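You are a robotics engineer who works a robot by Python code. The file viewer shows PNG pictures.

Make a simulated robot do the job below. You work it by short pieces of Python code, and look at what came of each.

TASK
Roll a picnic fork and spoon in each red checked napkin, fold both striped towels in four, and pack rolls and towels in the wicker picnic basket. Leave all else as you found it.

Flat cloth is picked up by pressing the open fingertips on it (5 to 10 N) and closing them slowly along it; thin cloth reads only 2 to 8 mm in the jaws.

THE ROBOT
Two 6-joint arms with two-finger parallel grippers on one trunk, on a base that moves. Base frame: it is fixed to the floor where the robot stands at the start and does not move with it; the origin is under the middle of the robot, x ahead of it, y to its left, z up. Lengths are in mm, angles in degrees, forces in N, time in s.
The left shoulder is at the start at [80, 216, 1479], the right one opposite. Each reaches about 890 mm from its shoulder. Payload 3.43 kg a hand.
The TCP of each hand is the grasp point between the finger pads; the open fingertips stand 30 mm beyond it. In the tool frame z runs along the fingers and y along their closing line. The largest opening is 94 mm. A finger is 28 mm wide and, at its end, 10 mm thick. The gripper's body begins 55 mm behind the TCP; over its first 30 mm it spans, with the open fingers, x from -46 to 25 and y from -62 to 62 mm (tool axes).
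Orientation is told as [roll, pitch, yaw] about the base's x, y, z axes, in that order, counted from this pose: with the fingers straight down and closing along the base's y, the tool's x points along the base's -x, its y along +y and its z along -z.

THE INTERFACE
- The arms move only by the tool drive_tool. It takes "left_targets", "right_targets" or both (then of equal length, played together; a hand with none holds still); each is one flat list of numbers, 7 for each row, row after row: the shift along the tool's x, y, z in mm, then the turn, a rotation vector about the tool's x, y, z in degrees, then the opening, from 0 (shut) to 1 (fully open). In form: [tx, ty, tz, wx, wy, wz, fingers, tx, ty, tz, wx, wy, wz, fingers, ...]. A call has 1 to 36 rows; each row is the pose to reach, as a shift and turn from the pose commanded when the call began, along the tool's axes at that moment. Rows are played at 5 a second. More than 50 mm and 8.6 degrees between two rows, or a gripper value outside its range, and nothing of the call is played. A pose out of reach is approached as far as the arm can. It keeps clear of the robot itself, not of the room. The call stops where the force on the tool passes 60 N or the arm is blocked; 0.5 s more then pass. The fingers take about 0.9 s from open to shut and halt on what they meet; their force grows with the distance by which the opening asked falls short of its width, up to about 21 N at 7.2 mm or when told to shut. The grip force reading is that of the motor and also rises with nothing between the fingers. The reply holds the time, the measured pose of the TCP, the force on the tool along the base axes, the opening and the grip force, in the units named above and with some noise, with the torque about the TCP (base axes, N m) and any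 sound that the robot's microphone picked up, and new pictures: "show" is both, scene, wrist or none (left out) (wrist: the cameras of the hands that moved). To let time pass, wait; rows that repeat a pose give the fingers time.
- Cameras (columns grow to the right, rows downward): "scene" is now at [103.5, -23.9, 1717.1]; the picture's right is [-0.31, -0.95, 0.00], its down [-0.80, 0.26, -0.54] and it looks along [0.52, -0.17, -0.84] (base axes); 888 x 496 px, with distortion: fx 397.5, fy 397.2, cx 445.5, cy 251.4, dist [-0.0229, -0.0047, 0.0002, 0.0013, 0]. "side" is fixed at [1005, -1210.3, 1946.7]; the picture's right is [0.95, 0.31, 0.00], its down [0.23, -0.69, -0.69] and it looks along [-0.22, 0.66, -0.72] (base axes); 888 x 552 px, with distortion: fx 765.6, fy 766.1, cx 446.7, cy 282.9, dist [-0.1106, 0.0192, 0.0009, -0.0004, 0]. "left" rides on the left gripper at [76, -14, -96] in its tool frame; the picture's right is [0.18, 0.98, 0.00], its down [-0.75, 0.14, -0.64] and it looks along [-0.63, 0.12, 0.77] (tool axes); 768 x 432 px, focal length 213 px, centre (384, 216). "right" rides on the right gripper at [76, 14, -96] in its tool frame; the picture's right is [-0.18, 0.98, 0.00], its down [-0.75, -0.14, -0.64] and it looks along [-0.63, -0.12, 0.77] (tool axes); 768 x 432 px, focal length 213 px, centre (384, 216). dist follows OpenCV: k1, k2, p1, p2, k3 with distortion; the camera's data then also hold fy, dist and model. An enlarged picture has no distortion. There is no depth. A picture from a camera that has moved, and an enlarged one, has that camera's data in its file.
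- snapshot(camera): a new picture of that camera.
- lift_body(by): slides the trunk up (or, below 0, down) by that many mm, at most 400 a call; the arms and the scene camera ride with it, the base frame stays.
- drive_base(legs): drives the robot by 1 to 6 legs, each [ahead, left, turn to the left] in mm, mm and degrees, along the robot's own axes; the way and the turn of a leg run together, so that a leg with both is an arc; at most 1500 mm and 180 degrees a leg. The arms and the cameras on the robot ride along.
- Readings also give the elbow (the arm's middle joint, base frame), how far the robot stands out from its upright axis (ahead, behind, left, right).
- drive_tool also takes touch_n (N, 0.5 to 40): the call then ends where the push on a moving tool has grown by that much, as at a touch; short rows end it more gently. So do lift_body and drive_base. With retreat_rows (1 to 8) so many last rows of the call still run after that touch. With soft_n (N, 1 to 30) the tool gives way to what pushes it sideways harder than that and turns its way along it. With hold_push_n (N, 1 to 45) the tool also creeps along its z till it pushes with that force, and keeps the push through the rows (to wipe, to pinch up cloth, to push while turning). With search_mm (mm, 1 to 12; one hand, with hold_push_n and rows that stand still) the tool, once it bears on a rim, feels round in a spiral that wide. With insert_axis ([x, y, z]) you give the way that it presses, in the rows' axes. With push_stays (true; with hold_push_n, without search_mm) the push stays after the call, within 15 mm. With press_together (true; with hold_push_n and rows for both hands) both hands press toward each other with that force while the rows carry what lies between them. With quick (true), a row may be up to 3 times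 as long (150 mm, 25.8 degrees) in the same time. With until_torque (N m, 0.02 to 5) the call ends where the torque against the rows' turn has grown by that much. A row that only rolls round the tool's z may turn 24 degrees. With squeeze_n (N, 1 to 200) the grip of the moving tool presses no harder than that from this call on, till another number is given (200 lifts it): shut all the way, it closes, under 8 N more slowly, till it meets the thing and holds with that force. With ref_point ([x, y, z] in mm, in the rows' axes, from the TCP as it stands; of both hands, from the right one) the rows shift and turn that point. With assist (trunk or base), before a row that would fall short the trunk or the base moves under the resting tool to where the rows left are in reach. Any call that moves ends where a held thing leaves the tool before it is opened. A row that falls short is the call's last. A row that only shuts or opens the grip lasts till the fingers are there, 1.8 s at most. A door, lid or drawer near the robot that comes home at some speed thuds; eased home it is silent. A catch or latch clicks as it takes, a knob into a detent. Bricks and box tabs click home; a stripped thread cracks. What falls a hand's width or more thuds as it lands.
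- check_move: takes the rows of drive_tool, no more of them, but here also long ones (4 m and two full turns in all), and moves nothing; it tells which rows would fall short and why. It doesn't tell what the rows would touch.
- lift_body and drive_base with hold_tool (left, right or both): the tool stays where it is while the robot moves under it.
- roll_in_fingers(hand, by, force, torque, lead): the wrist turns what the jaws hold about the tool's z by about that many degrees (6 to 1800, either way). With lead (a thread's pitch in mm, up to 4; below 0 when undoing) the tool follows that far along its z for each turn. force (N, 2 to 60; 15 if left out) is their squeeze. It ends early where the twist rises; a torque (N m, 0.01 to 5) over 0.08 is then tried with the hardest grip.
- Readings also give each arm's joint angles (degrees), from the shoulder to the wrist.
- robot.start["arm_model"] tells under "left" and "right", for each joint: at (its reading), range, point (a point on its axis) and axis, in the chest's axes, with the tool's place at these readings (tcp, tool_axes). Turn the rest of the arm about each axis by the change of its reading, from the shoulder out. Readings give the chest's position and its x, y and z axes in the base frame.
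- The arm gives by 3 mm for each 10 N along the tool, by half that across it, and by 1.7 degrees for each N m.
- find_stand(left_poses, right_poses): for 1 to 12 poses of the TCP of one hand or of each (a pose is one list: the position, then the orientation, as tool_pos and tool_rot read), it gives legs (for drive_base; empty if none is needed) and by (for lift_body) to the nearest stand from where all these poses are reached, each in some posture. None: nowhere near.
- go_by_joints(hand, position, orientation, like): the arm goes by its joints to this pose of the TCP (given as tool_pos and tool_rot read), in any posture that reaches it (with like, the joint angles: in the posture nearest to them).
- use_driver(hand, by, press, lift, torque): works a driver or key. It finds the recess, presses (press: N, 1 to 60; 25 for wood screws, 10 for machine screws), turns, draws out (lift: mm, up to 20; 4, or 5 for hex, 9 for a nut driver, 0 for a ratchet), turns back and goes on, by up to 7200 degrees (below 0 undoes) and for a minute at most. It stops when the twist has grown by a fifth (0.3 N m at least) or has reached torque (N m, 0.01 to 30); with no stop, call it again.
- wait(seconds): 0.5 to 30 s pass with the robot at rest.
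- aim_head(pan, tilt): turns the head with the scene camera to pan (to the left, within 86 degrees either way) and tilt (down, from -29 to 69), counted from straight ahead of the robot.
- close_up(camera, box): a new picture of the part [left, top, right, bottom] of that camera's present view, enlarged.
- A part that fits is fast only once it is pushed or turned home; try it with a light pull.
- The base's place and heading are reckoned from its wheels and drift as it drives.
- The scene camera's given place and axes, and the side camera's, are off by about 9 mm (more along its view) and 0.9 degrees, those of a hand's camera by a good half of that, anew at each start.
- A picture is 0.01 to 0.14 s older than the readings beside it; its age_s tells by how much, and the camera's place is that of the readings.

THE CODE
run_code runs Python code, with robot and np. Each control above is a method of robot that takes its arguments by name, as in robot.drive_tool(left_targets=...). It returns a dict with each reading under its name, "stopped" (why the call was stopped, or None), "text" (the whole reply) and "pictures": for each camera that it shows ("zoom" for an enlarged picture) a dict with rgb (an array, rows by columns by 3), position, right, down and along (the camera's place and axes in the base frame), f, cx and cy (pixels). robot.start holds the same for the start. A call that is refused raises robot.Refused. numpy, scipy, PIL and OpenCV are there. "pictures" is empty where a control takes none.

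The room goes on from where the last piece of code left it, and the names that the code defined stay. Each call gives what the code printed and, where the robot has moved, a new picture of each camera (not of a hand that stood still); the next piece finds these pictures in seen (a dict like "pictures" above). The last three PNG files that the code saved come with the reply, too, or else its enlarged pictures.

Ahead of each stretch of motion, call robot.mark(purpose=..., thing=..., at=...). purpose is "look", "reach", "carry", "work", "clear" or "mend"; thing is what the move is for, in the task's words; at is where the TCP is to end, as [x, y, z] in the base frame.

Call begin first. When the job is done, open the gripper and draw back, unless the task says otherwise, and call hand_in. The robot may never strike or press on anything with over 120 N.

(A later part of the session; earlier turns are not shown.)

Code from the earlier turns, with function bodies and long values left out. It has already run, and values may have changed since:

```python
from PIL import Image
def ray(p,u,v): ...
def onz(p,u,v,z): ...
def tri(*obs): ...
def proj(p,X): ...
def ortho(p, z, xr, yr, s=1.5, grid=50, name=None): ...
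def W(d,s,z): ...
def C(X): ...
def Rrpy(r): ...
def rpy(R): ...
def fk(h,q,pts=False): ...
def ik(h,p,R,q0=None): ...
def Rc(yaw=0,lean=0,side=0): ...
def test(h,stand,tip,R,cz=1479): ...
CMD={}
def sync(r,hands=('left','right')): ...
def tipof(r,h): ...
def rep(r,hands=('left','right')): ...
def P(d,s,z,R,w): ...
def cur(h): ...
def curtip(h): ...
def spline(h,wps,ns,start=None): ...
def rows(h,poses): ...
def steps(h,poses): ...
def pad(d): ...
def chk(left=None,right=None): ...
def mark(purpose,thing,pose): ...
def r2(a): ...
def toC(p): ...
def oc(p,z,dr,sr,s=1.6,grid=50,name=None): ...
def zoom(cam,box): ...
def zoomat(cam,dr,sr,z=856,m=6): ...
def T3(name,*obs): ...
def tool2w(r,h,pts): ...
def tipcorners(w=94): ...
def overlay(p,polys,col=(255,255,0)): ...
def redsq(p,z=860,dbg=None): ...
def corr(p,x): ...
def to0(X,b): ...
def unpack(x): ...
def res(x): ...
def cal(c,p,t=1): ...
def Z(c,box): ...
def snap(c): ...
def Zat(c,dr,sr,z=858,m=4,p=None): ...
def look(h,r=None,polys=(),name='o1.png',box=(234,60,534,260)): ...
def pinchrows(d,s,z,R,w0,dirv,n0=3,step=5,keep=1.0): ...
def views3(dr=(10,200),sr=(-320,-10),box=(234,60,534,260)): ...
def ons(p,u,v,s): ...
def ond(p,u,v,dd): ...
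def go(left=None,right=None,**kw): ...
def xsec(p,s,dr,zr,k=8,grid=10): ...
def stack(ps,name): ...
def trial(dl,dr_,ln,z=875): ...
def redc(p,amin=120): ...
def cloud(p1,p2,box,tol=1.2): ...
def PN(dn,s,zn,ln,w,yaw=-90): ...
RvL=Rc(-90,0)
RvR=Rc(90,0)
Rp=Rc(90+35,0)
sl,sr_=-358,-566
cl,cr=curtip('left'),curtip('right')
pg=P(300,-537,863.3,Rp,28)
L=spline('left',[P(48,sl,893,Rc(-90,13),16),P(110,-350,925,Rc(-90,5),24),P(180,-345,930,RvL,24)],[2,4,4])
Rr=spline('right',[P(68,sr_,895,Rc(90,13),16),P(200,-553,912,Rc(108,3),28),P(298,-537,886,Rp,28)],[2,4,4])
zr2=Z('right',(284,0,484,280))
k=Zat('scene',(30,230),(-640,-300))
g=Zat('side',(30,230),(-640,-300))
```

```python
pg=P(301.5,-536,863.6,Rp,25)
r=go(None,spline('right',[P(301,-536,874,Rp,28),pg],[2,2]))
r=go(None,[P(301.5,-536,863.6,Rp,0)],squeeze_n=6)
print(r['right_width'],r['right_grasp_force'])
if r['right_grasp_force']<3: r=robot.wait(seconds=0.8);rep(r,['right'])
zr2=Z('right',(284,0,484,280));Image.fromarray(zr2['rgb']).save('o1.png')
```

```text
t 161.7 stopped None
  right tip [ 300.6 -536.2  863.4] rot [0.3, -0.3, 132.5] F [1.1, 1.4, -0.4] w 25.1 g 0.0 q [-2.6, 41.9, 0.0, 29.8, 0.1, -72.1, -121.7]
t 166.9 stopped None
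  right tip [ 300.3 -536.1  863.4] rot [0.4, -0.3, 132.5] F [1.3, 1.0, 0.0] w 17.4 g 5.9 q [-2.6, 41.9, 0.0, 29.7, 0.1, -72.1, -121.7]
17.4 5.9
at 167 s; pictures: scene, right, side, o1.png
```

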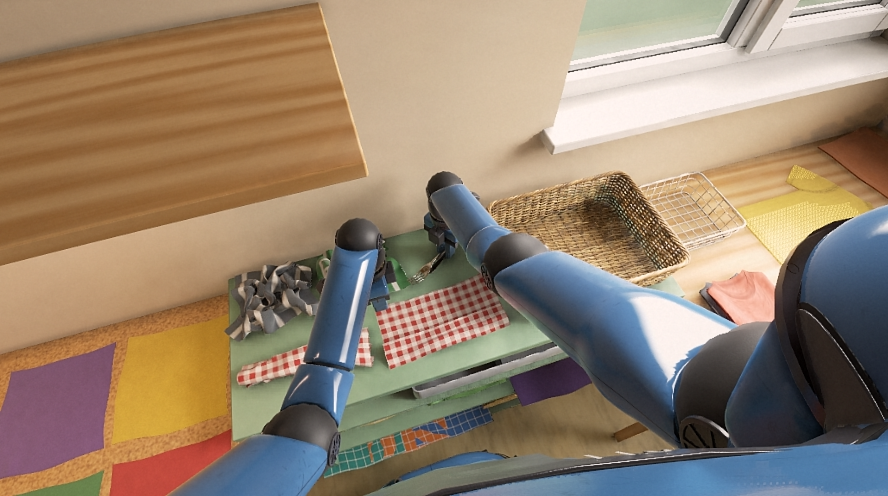

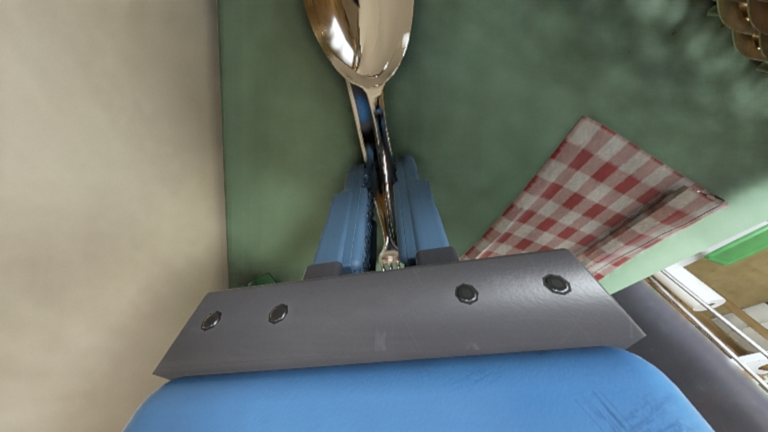

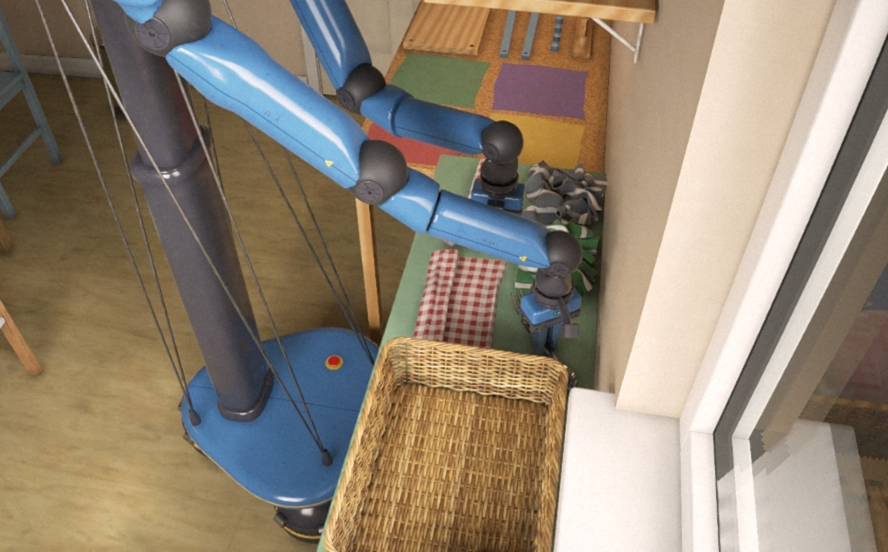

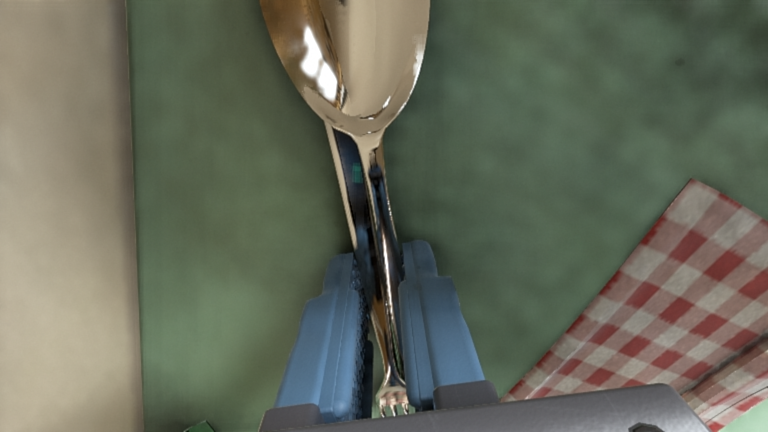

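```python
Rq=Rc(92,0);pp=P(138.5,-476,864.6,Rq,0)
mark('carry','picnic fork and spoon',pp)
Rr=spline('right',[P(292,-535,878,Rp,0),P(205,-512,886,Rc(106,0),0),P(143,-478,878,Rq,0),pp],[2,4,3,2])
r=go(None,Rr)
r=go(None,[P(138.5,-476,864.6,Rq,25)],squeeze_n=200)
mark('reach','red checked napkin',P(200,sr_,862,RvR,24))
Rr=spline('right',[P(139,-476,888,Rq,25),P(175,-530,897,RvR,24),P(197,sr_,884,RvR,24)],[2,2,3])
L=[CMD['left']]*2+spline('left',[P(192,-362,886,RvL,24)],[5])
r=go(L,Rr)
zl=Z('left',(264,85,484,235));zr=Z('right',(304,60,524,220))
Image.fromarray(np.hstack([zl['rgb'],zr['rgb']])).save('o1.png')
a=oc(zl,862,(110,240),(-410,-300),5,10);b=oc(zr,862,(110,240),(-630,-520),5,10)
Image.fromarray(np.hstack([a,b])).save('o2.png')
k=Zat('scene',(30,230),(-640,-300));g=Zat('side',(30,230),(-640,-300))
Image.fromarray(np.vstack([oc(k,866,(30,230),(-640,-290),3,10),oc(g,866,(30,230),(-640,-290),3,10)])).save('o3.png')
```

```text
t 170.0 stopped None
  right tip [ 137.8 -476.6  864.9] rot [0.3, -0.2, 99.8] F [0.5, 0.9, -3.1] w 17.4 g 5.5 q [-12.2, 7.9, 0.0, 84.3, 0.2, -92.5, -79.3]
t 170.8 stopped None
  right tip [ 137.9 -476.6  865.9] rot [0.3, -0.2, 99.8] F [0.4, 0.8, -2.3] w 25.4 g 0.0 q [-12.2, 7.9, 0.0, 84.4, 0.2, -92.6, -79.3]
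t 172.7 stopped None
  left tip [ 191.5 -362.   885.4] rot [-0.5, -0.1, -82.5] F [0.0, 0.1, -1.6] w 25.0 g 0.1 q [-27.0, 25.6, 0.0, 62.5, 0.3, -88.5, -63.7]
  right tip [ 197.2 -566.4  884.5] rot [0.2, -0.3, 98.0] F [-0.6, 0.2, -1.5] w 25.4 g 0.1 q [0.6, 15.9, 0.0, 77.1, 0.3, -93.1, -90.3]
at 173 s; pictures: scene, right, left, side, o1.png, o2.png, o3.png
```

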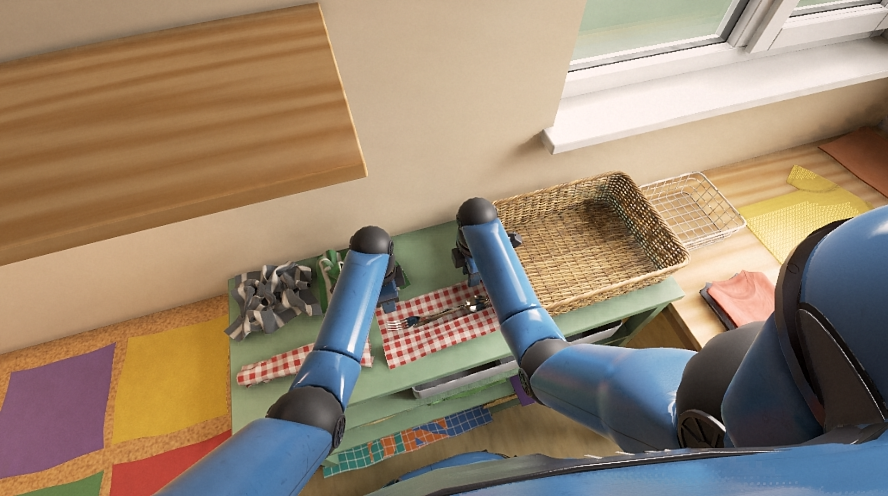

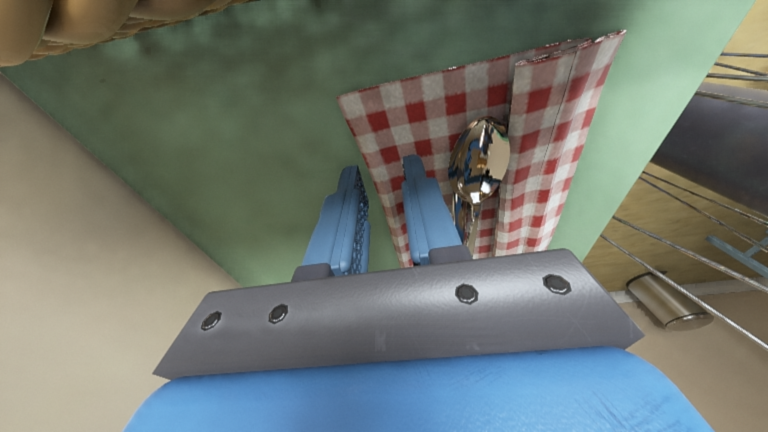

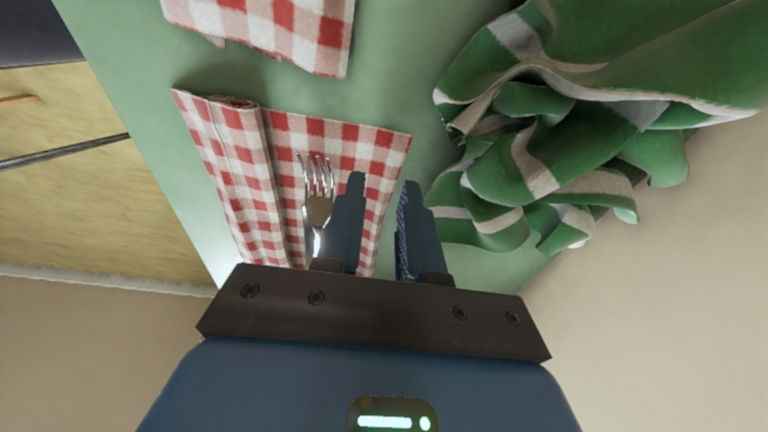

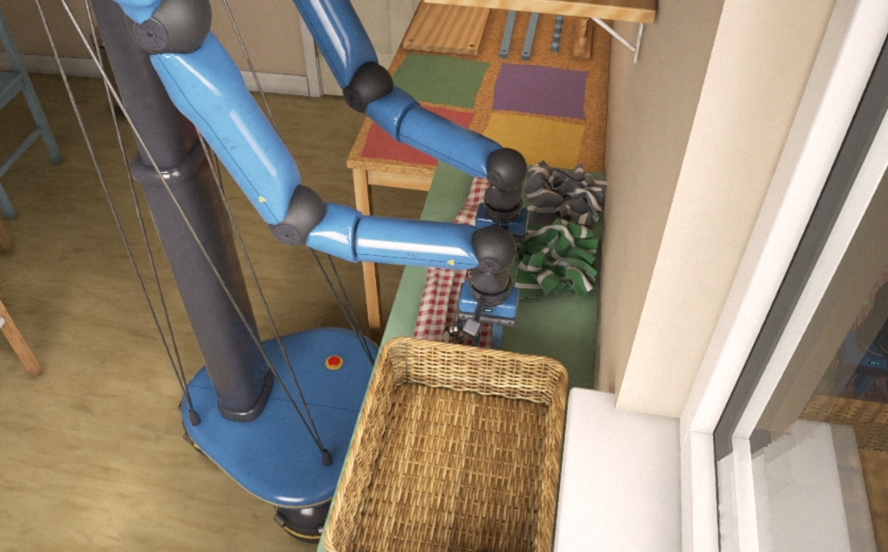

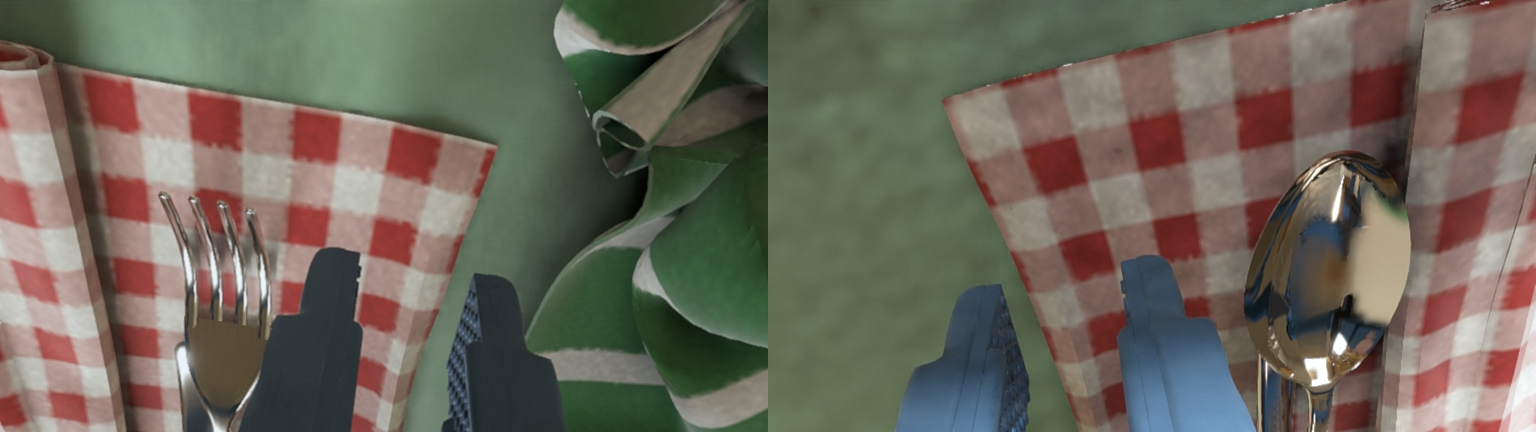

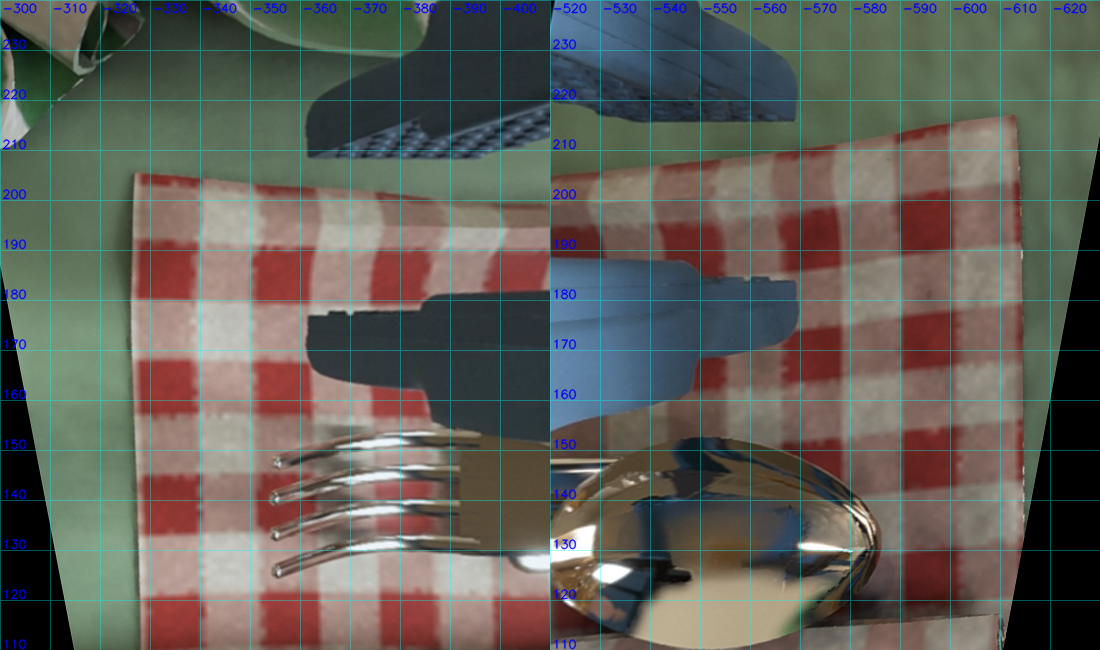

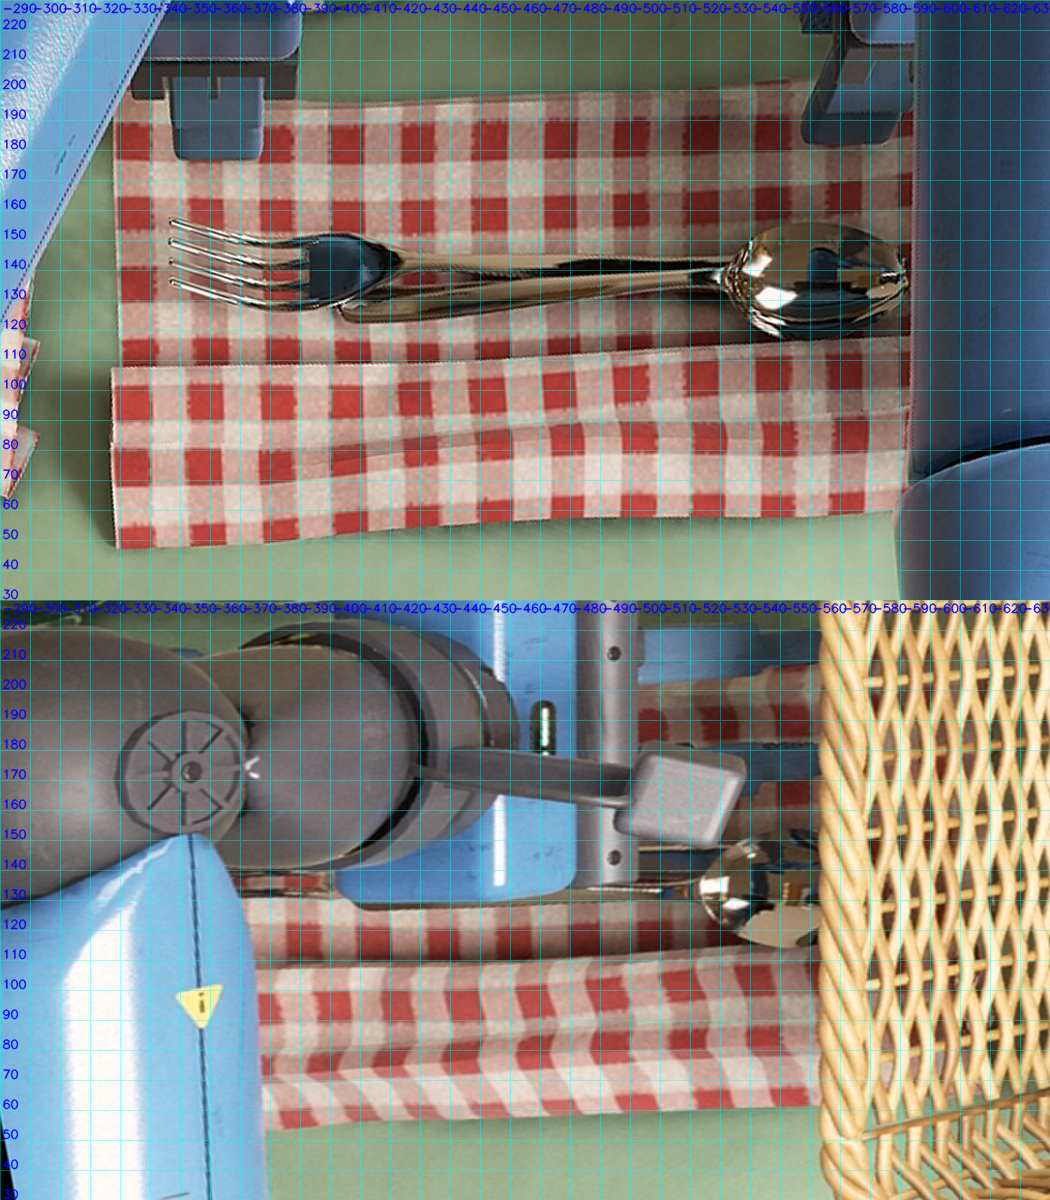

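```python
sl,sr_=-362,-566
RL=Rc(-90,-1.3);RR=Rc(90,-1.3)
pl=P(197.3,sl,862,RL,18);pr=P(205.5,sr_,862,RR,18)
r=go(spline('left',[P(196.5,sl,871,RL,18),pl],[2,2]),spline('right',[P(204,sr_,871,RR,18),pr],[2,2]))
mark('work','red checked napkin',pl)
r=go(pinchrows(197.3,sl,862,RL,18,(-1,0),n0=3,step=4),pinchrows(205.5,sr_,862,RR,18,(-1,0),n0=3,step=4),hold_push_n=6)
zl=Z('left',(264,85,484,235));zr=Z('right',(304,60,524,220))
Image.fromarray(np.hstack([zl['rgb'],zr['rgb']])).save('o1.png')
```

```text
t 173.9 stopped None
  left tip [ 196.5 -361.6  861.3] rot [-2.0, -0.2, -82.5] F [-0.2, 0.7, -1.2] w 17.9 g 0.1 q [-26.4, 29.0, 0.0, 52.6, 1.0, -83.3, -64.5]
  right tip [ 204.6 -566.1  861.8] rot [1.7, -0.1, 98.0] F [-0.2, 0.1, -0.6] w 18.5 g 0.0 q [0.5, 18.8, 0.0, 68.7, 0.1, -89.2, -90.2]
t 176.4 stopped None
  left tip [ 191.5 -362.5  860.8] rot [-1.6, -0.2, -82.5] F [2.1, -0.7, 4.8] w 2.3 g 7.5 q [-26.8, 27.9, 0.0, 54.1, 0.9, -83.4, -64.1]
  right tip [ 200.6 -565.3  861.2] rot [1.2, -0.2, 97.7] F [0.6, 1.1, 6.0] w 2.9 g 1.8 q [0.5, 18.0, 0.0, 69.7, 0.2, -89.0, -89.9]
at 176 s; pictures: scene, right, left, side, o1.png
```

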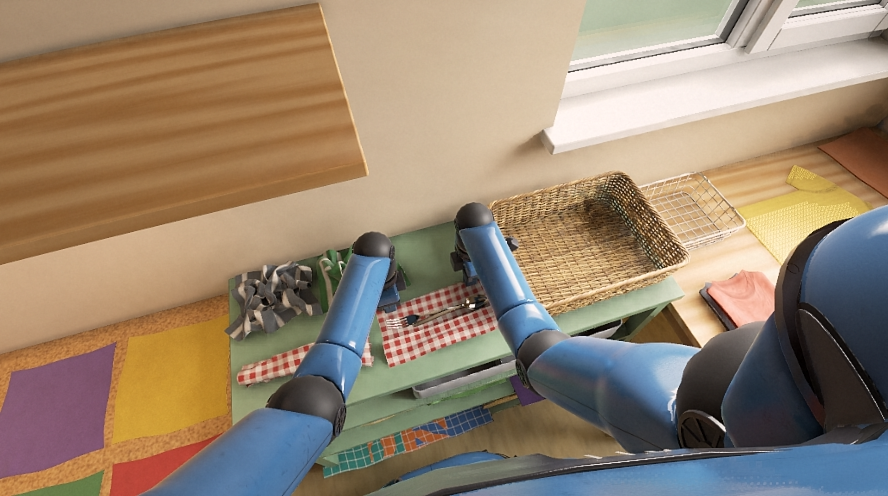

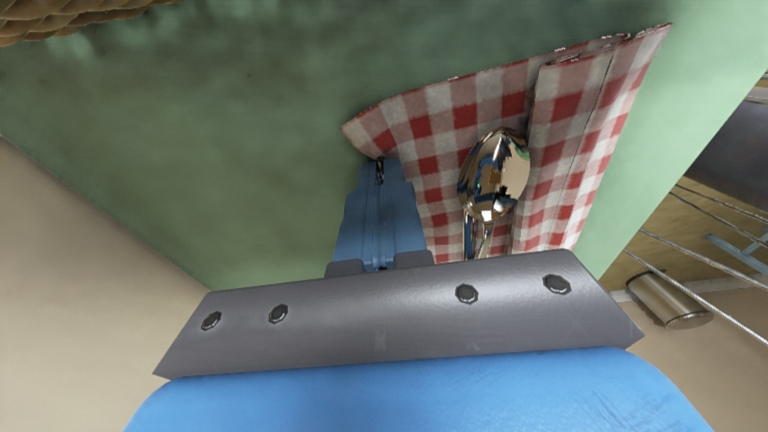

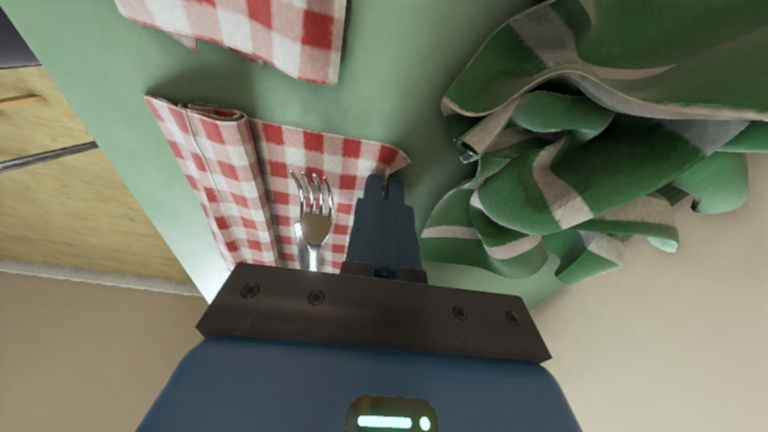

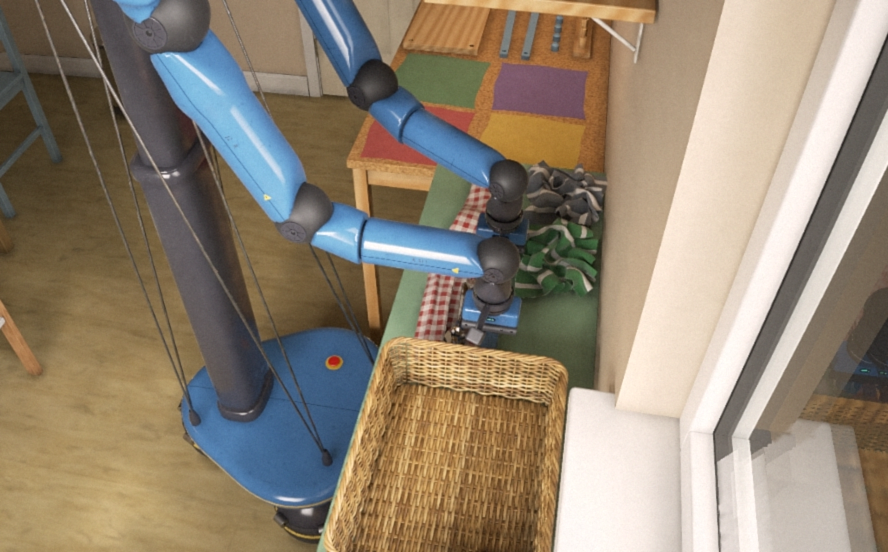

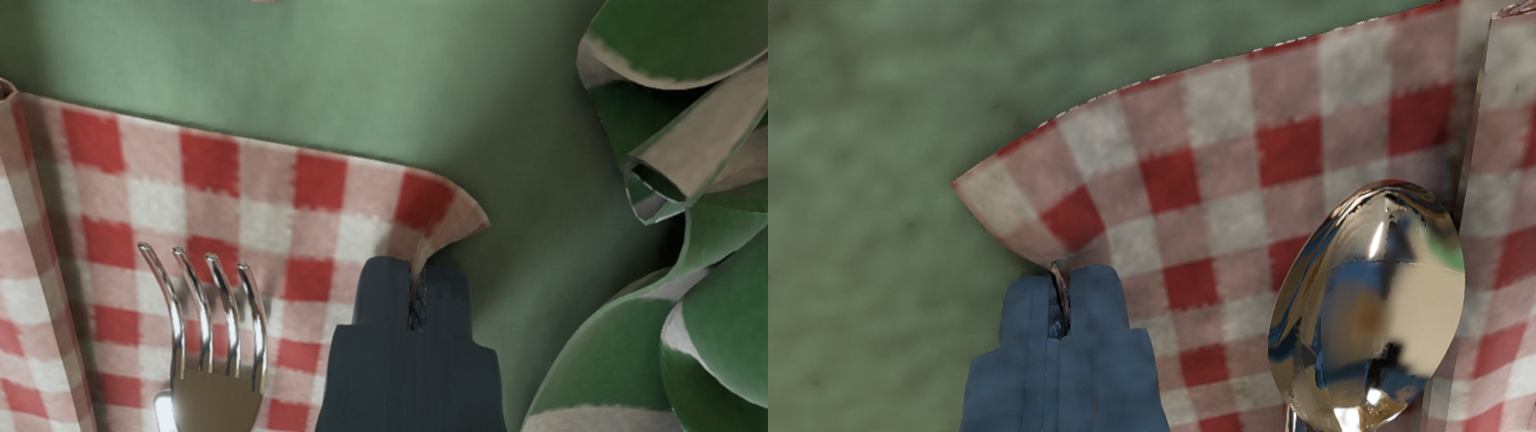

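```python
L=spline('left',[P(182,sl,877,Rc(-90,4),0),P(164,sl,890,Rc(-90,14),0),P(148,sl,891,Rc(-90,24),0),P(136,sl,885.5,Rc(-90,33),0)],[2,2,2,2])
Rr=spline('right',[P(187,sr_,878,Rc(90,4),0),P(163,sr_,891,Rc(90,14),0),P(143,sr_,889,Rc(90,24),0),P(129,sr_,882,Rc(90,33),0)],[2,2,2,2])
mark('work','red checked napkin',L[-1])
r=go(L,Rr)
zl,zr,g,k=views3((50,200),(-640,-300),box=(284,60,484,220))
Image.fromarray(np.vstack([oc(k,872,(70,190),(-640,-300),3.5,10),oc(g,872,(70,190),(-640,-300),3.5,10)])).save('o3.png')
```

```text
t 179.0 stopped None
  left tip [ 135.7 -362.   885.3] rot [33.0, 0.2, -81.9] F [0.5, -0.9, -2.2] w 2.3 g 7.3 q [-40.9, -0.4, 0.0, 91.0, -23.0, -66.4, -44.5]
  right tip [ 127.7 -566.3  881.4] rot [-32.5, 0.0, 97.9] F [-1.5, -0.2, 0.8] w 1.6 g 20.4 q [0.6, -15.1, 0.0, 104.6, 0.1, -57.0, -90.2]
at 179 s; pictures: scene, right, left, side, o1.png, o2.png, o3.png
```

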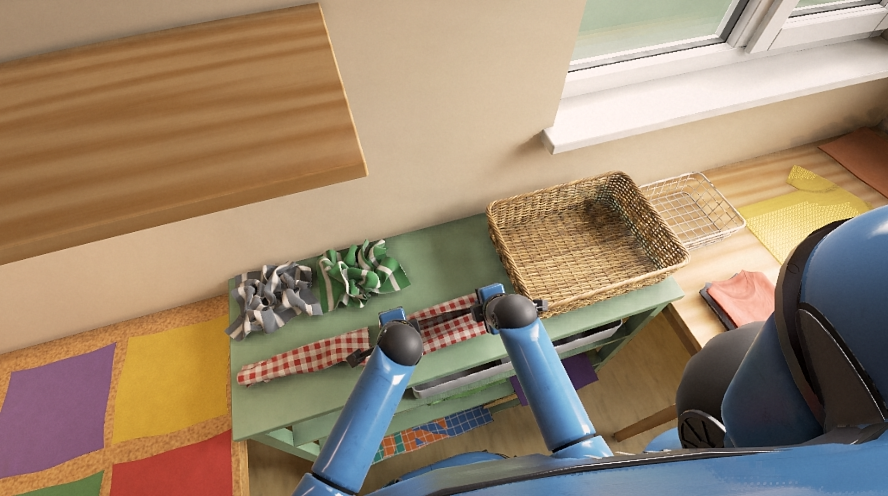

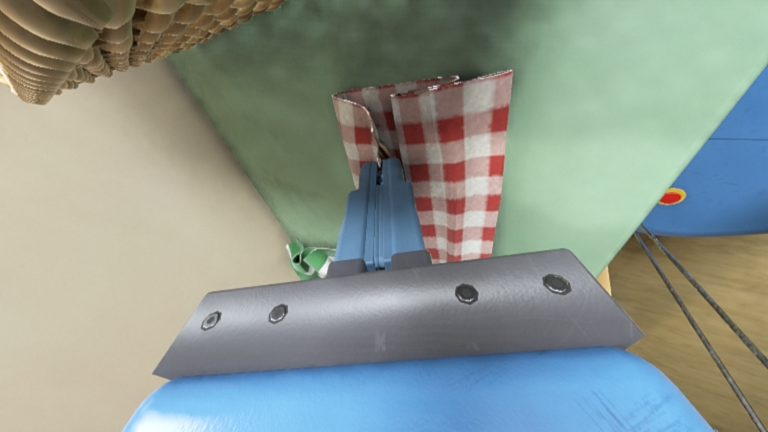

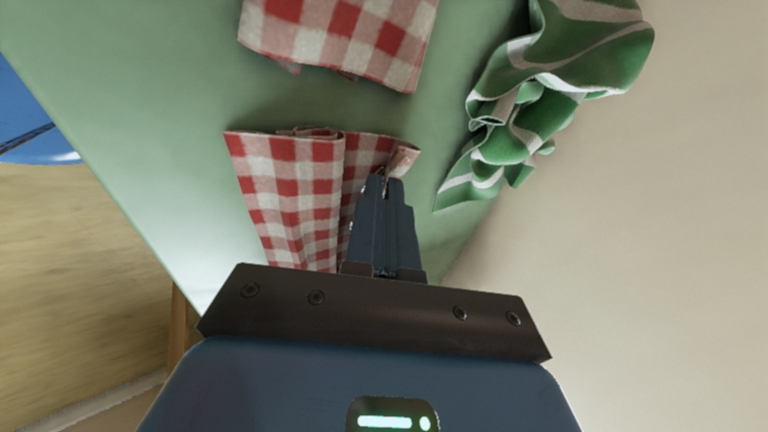

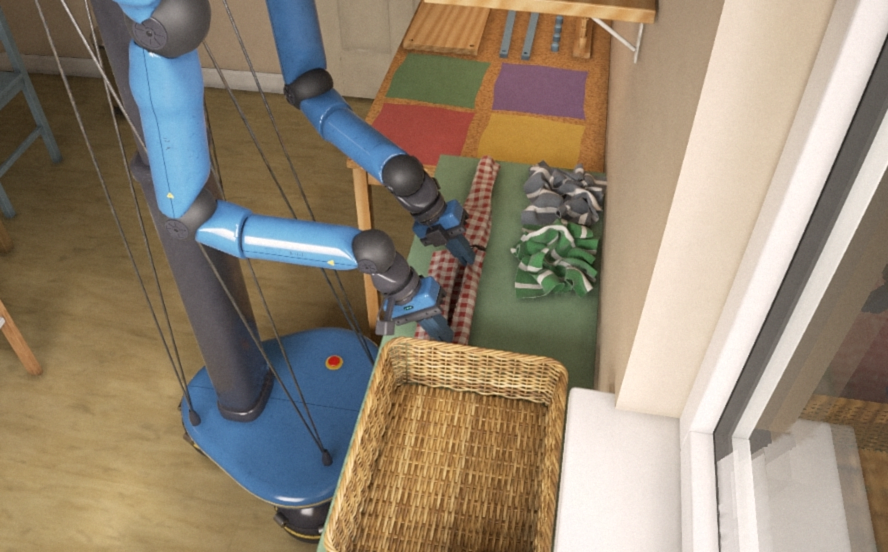

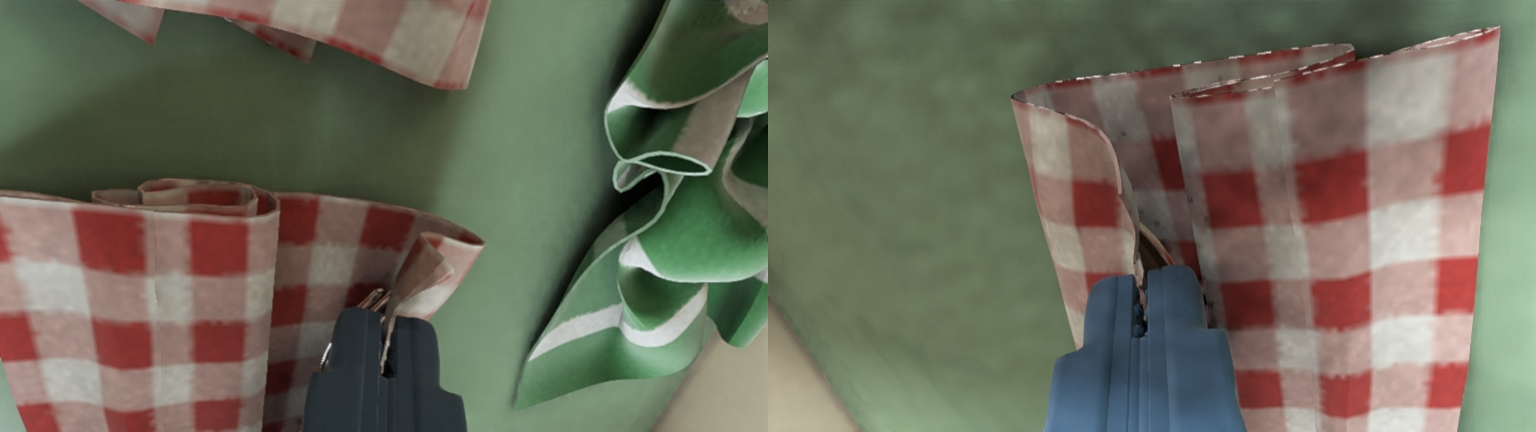

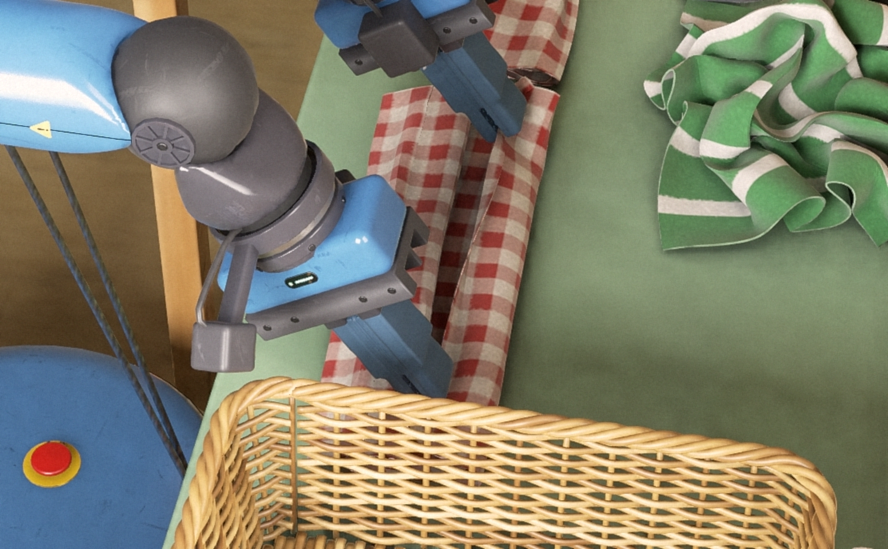

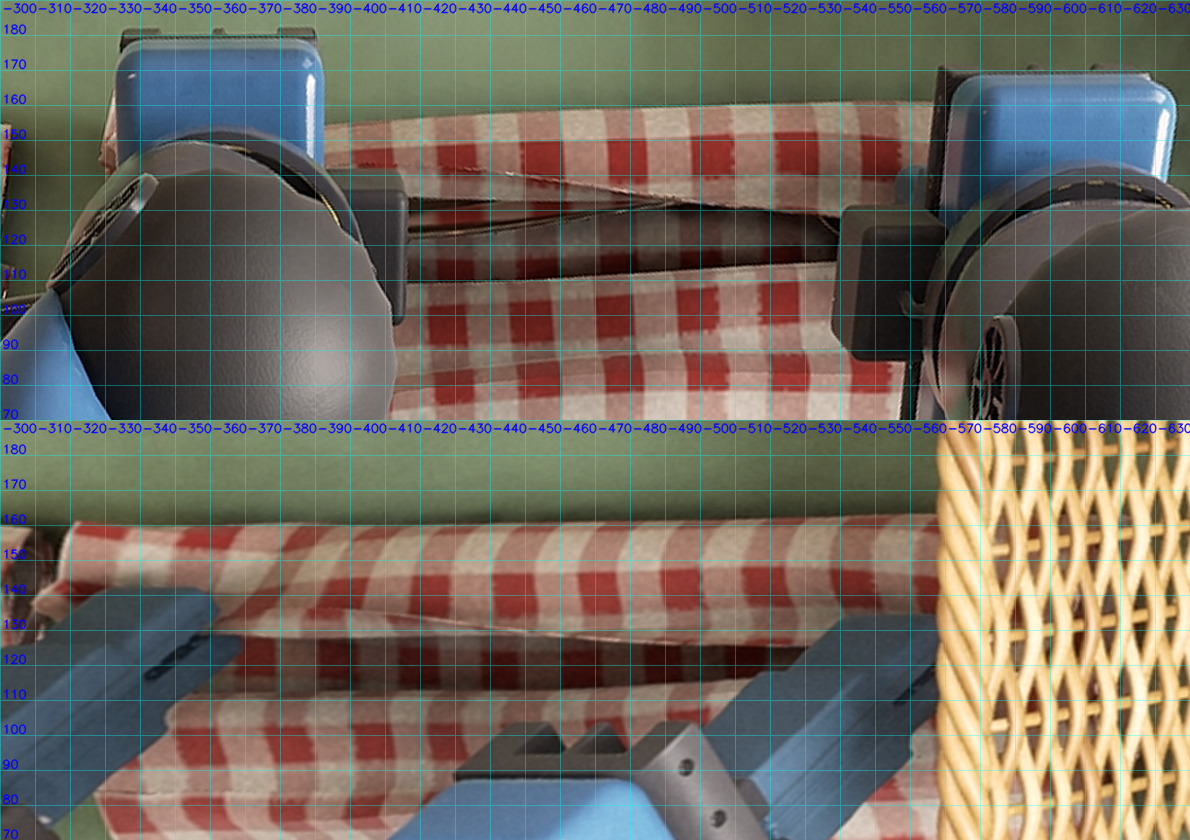

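```python
L=[PN(125,sl,880,34,0),PN(123.5,sl,880,35,0),PN(123.5,sl,880,35,11),PN(122,sl,880,35,11)]
Rr=[PN(116,sr_,876.5,35,0,90),PN(112.5,sr_,876,36,0,90),PN(112.5,sr_,876,36,11,90),PN(111,sr_,876,36,11,90)]
L+=spline('left',[PN(104,sl,882,32,11),PN(75,sl,893,20,15),P(56,sl,888,Rc(-90,2),18)],[3,3,3],start=L[-1])
Rr+=spline('right',[PN(94,sr_,877,33,11,90),PN(72,sr_,890,20,15,90),P(65,sr_,888,Rc(90,2),18)],[3,3,3],start=Rr[-1])
mark('clear','red checked napkin',L[-1])
c=chk(L,Rr)
r=go(L,Rr)
zl=Z('left',(304,75,564,235));zr=Z('right',(214,60,464,220))
Image.fromarray(np.hstack([zl['rgb'],zr['rgb']])).save('o1.png')
a=oc(zl,862,(20,170),(-410,-300),5,10);b=oc(zr,862,(20,170),(-630,-520),5,10)
Image.fromarray(np.hstack([a,b])).save('o2.png')
k=Zat('scene',(30,200),(-640,-300));g=Zat('side',(30,200),(-640,-300))
Image.fromarray(np.vstack([oc(k,872,(30,190),(-640,-290),3,10),oc(g,872,(30,190),(-640,-290),3,10)])).save('o3.png')
```

```text
{'left': (13, (np.float64(11.3), np.float64(6.0))), 'right': (13, (np.float64(7.3), np.float64(6.0)))} every row is in reach
t 182.4 stopped None
  left tip [  55.7 -362.2  888.3] rot [1.9, 0.4, -82.1] F [-0.3, 0.5, -0.7] w 18.3 g 0.1 q [-37.1, 4.3, 0.0, 92.9, -1.5, -95.9, -53.5]
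  right tip [  64.2 -566.3  888.5] rot [-1.6, 0.2, 97.9] F [-0.1, -0.8, -0.4] w 17.6 g 0.1 q [0.4, -6.7, 0.0, 104.9, -0.2, -96.6, -90.0]
at 182 s; pictures: scene, right, left, side, o1.png, o2.png, o3.png
```

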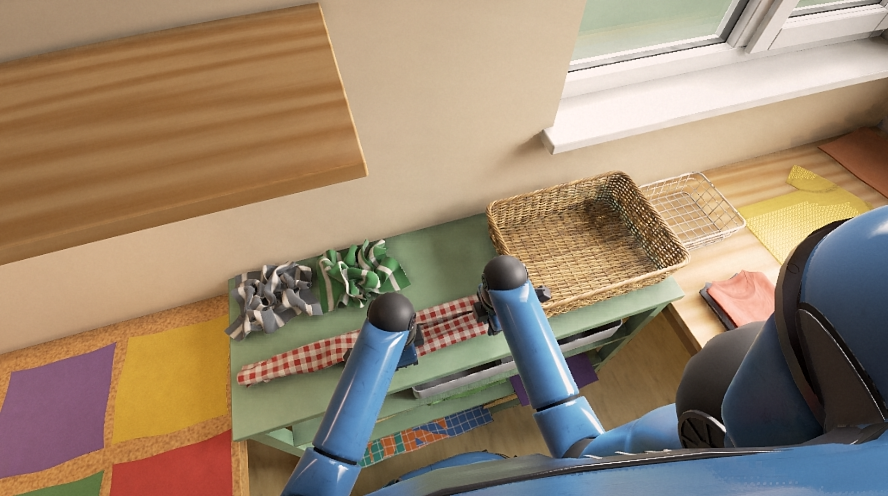

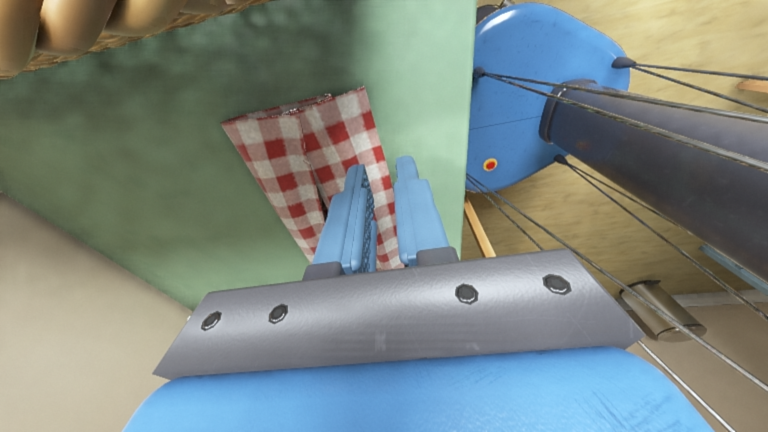

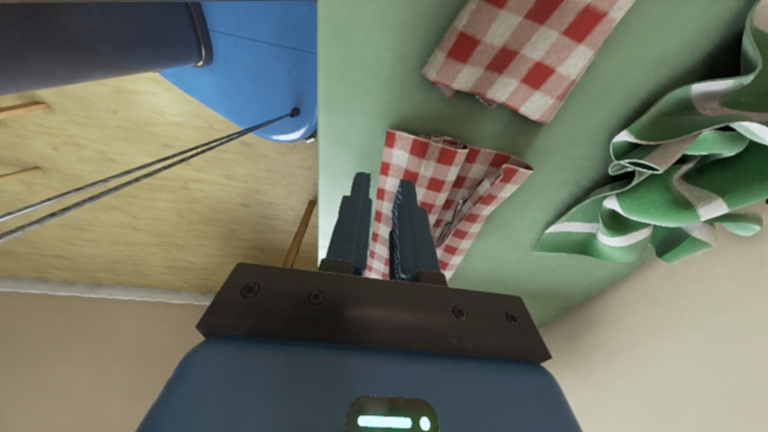

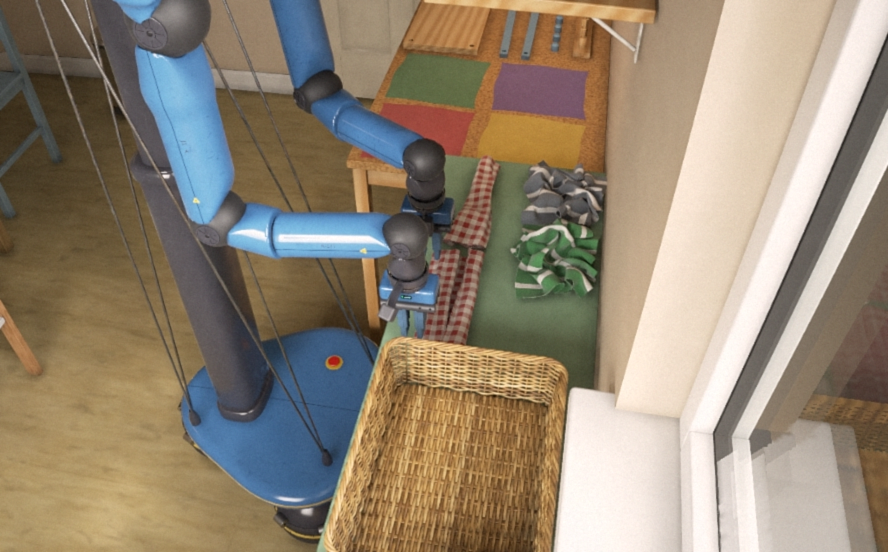

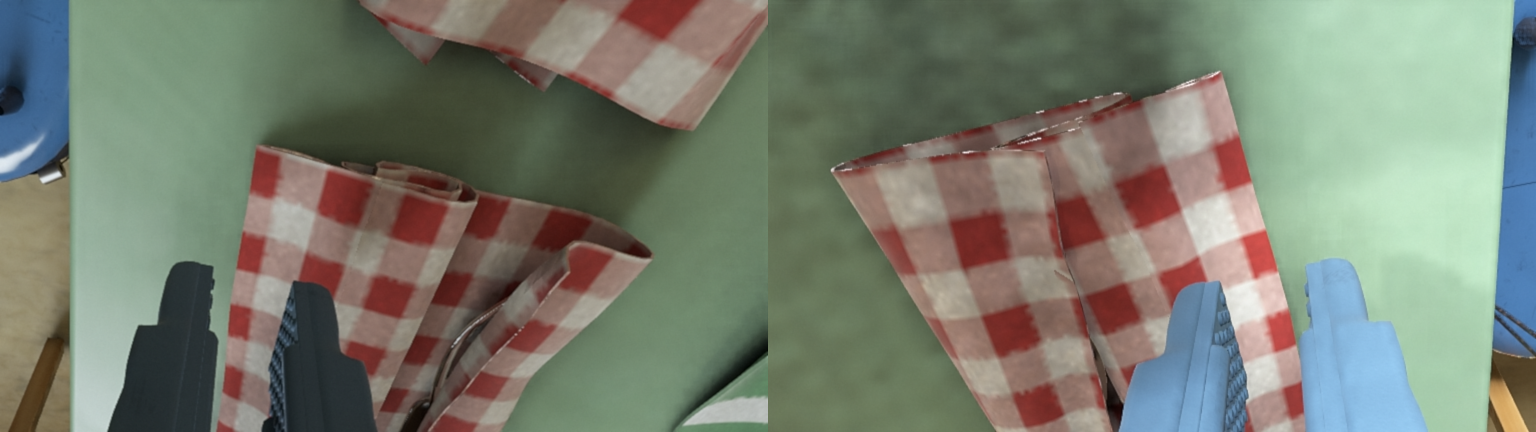

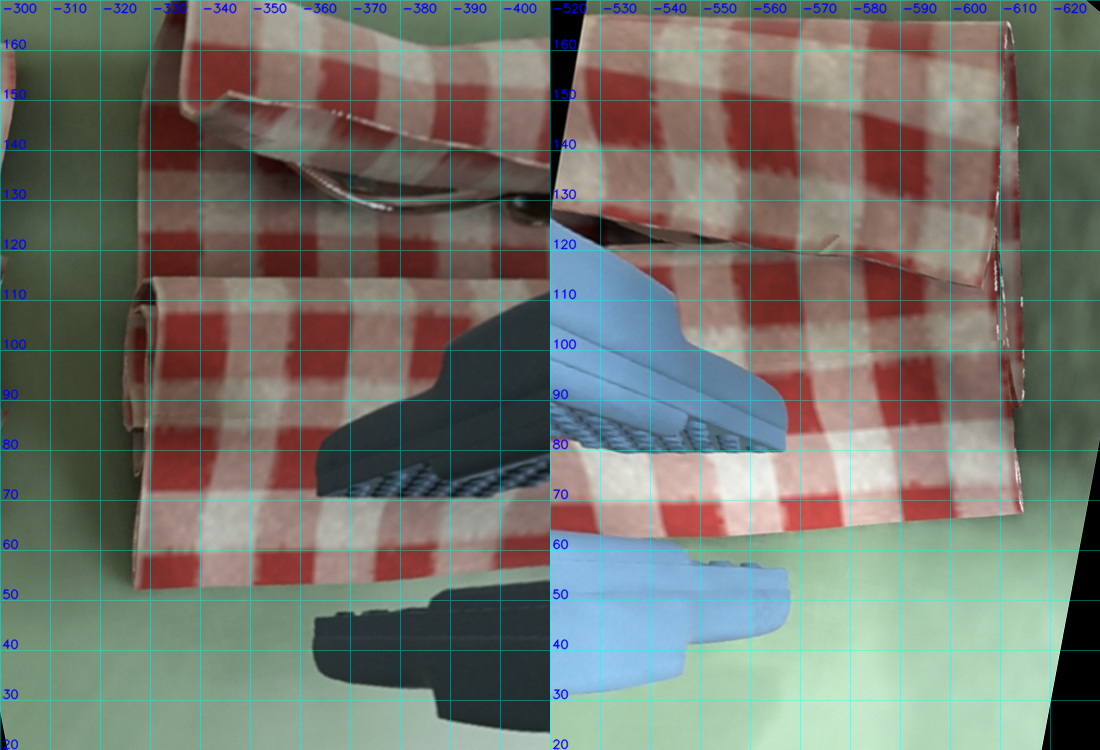

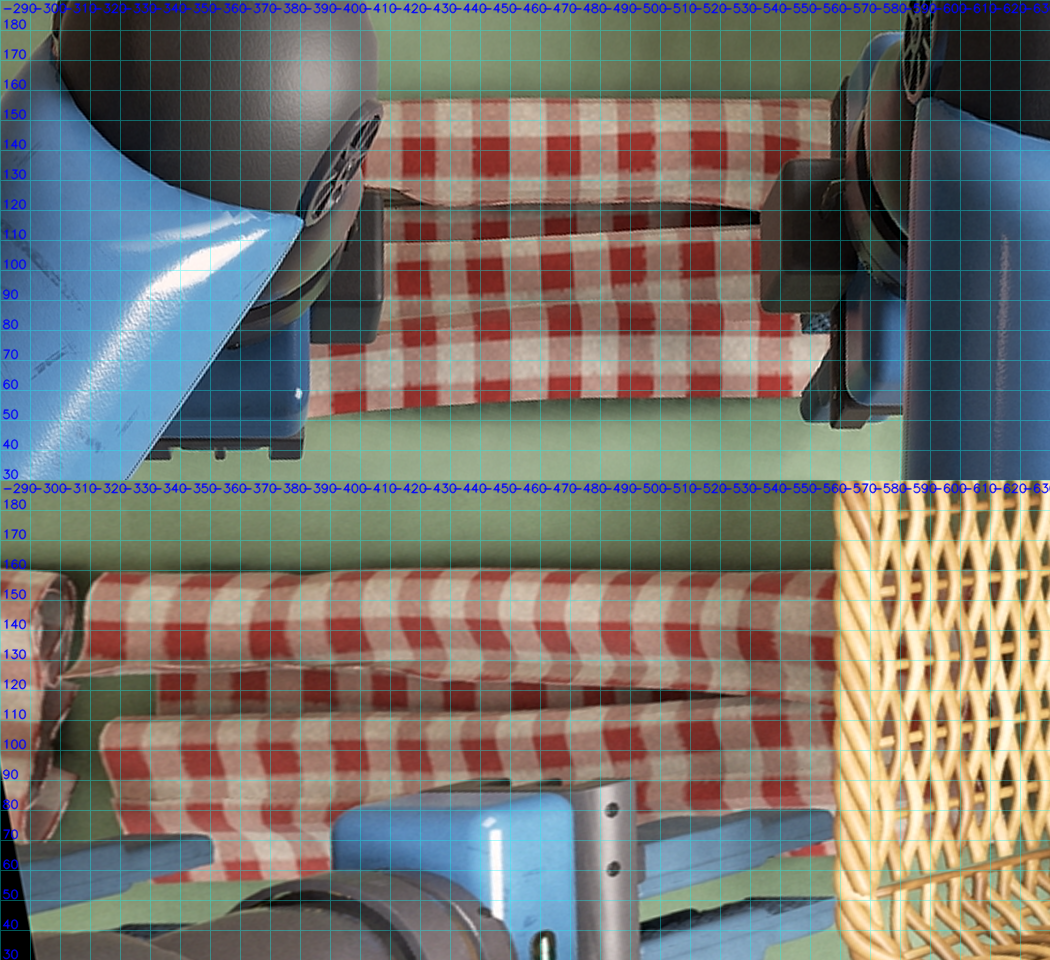

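```python
RL=Rc(-90,7.5);RR=Rc(90,3)
pl=P(61,sl,864,RL,21);pr=P(69.5,sr_,862.5,RR,18)
mark('reach','red checked napkin',pl)
r=go(spline('left',[P(60,sl,873,Rc(-90,6),21),pl],[2,2]),spline('right',[P(68.5,sr_,873,RR,18),pr],[2,2]))
mark('work','red checked napkin',pl)
a=pinchrows(61,sl,864,RL,21,(1,0),n0=3,step=5,keep=0.2);b=pinchrows(69.5,sr_,862.5,RR,18,(1,0),n0=3,step=4,keep=0.8)
print(len(a),len(b))
r=go(a,b,hold_push_n=6)
zl=Z('left',(304,75,524,235));zr=Z('right',(254,60,464,220))
Image.fromarray(np.hstack([zl['rgb'],zr['rgb']])).save('o1.png')
```

```text
t 183.7 stopped None
  left tip [  61.1 -362.6  866. ] rot [7.4, 0.2, -82.1] F [-0.7, -1.3, 2.6] w 21.4 g 0.2 q [-38.6, 2.3, 0.0, 90.9, -4.7, -87.4, -51.9]
  right tip [  68.2 -566.7  863.9] rot [-2.6, 0.1, 97.9] F [-0.8, 0.1, 1.9] w 17.6 g 0.0 q [0.5, -6.5, 0.0, 100.3, -0.1, -91.2, -90.2]
7 7
t 186.3 stopped None
  left tip [  61.9 -362.4  861. ] rot [7.2, 0.0, -81.8] F [-2.5, -2.6, 4.1] w 0.0 g 16.5 q [-38.3, 2.5, 0.0, 89.7, -4.4, -86.6, -51.7]
  right tip [  72.5 -566.3  861.7] rot [-2.7, -0.1, 97.9] F [-2.3, 0.1, 4.5] w 0.0 g 0.9 q [0.6, -5.8, 0.0, 99.2, 0.1, -90.7, -90.2]
at 186 s; pictures: scene, right, left, side, o1.png
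```

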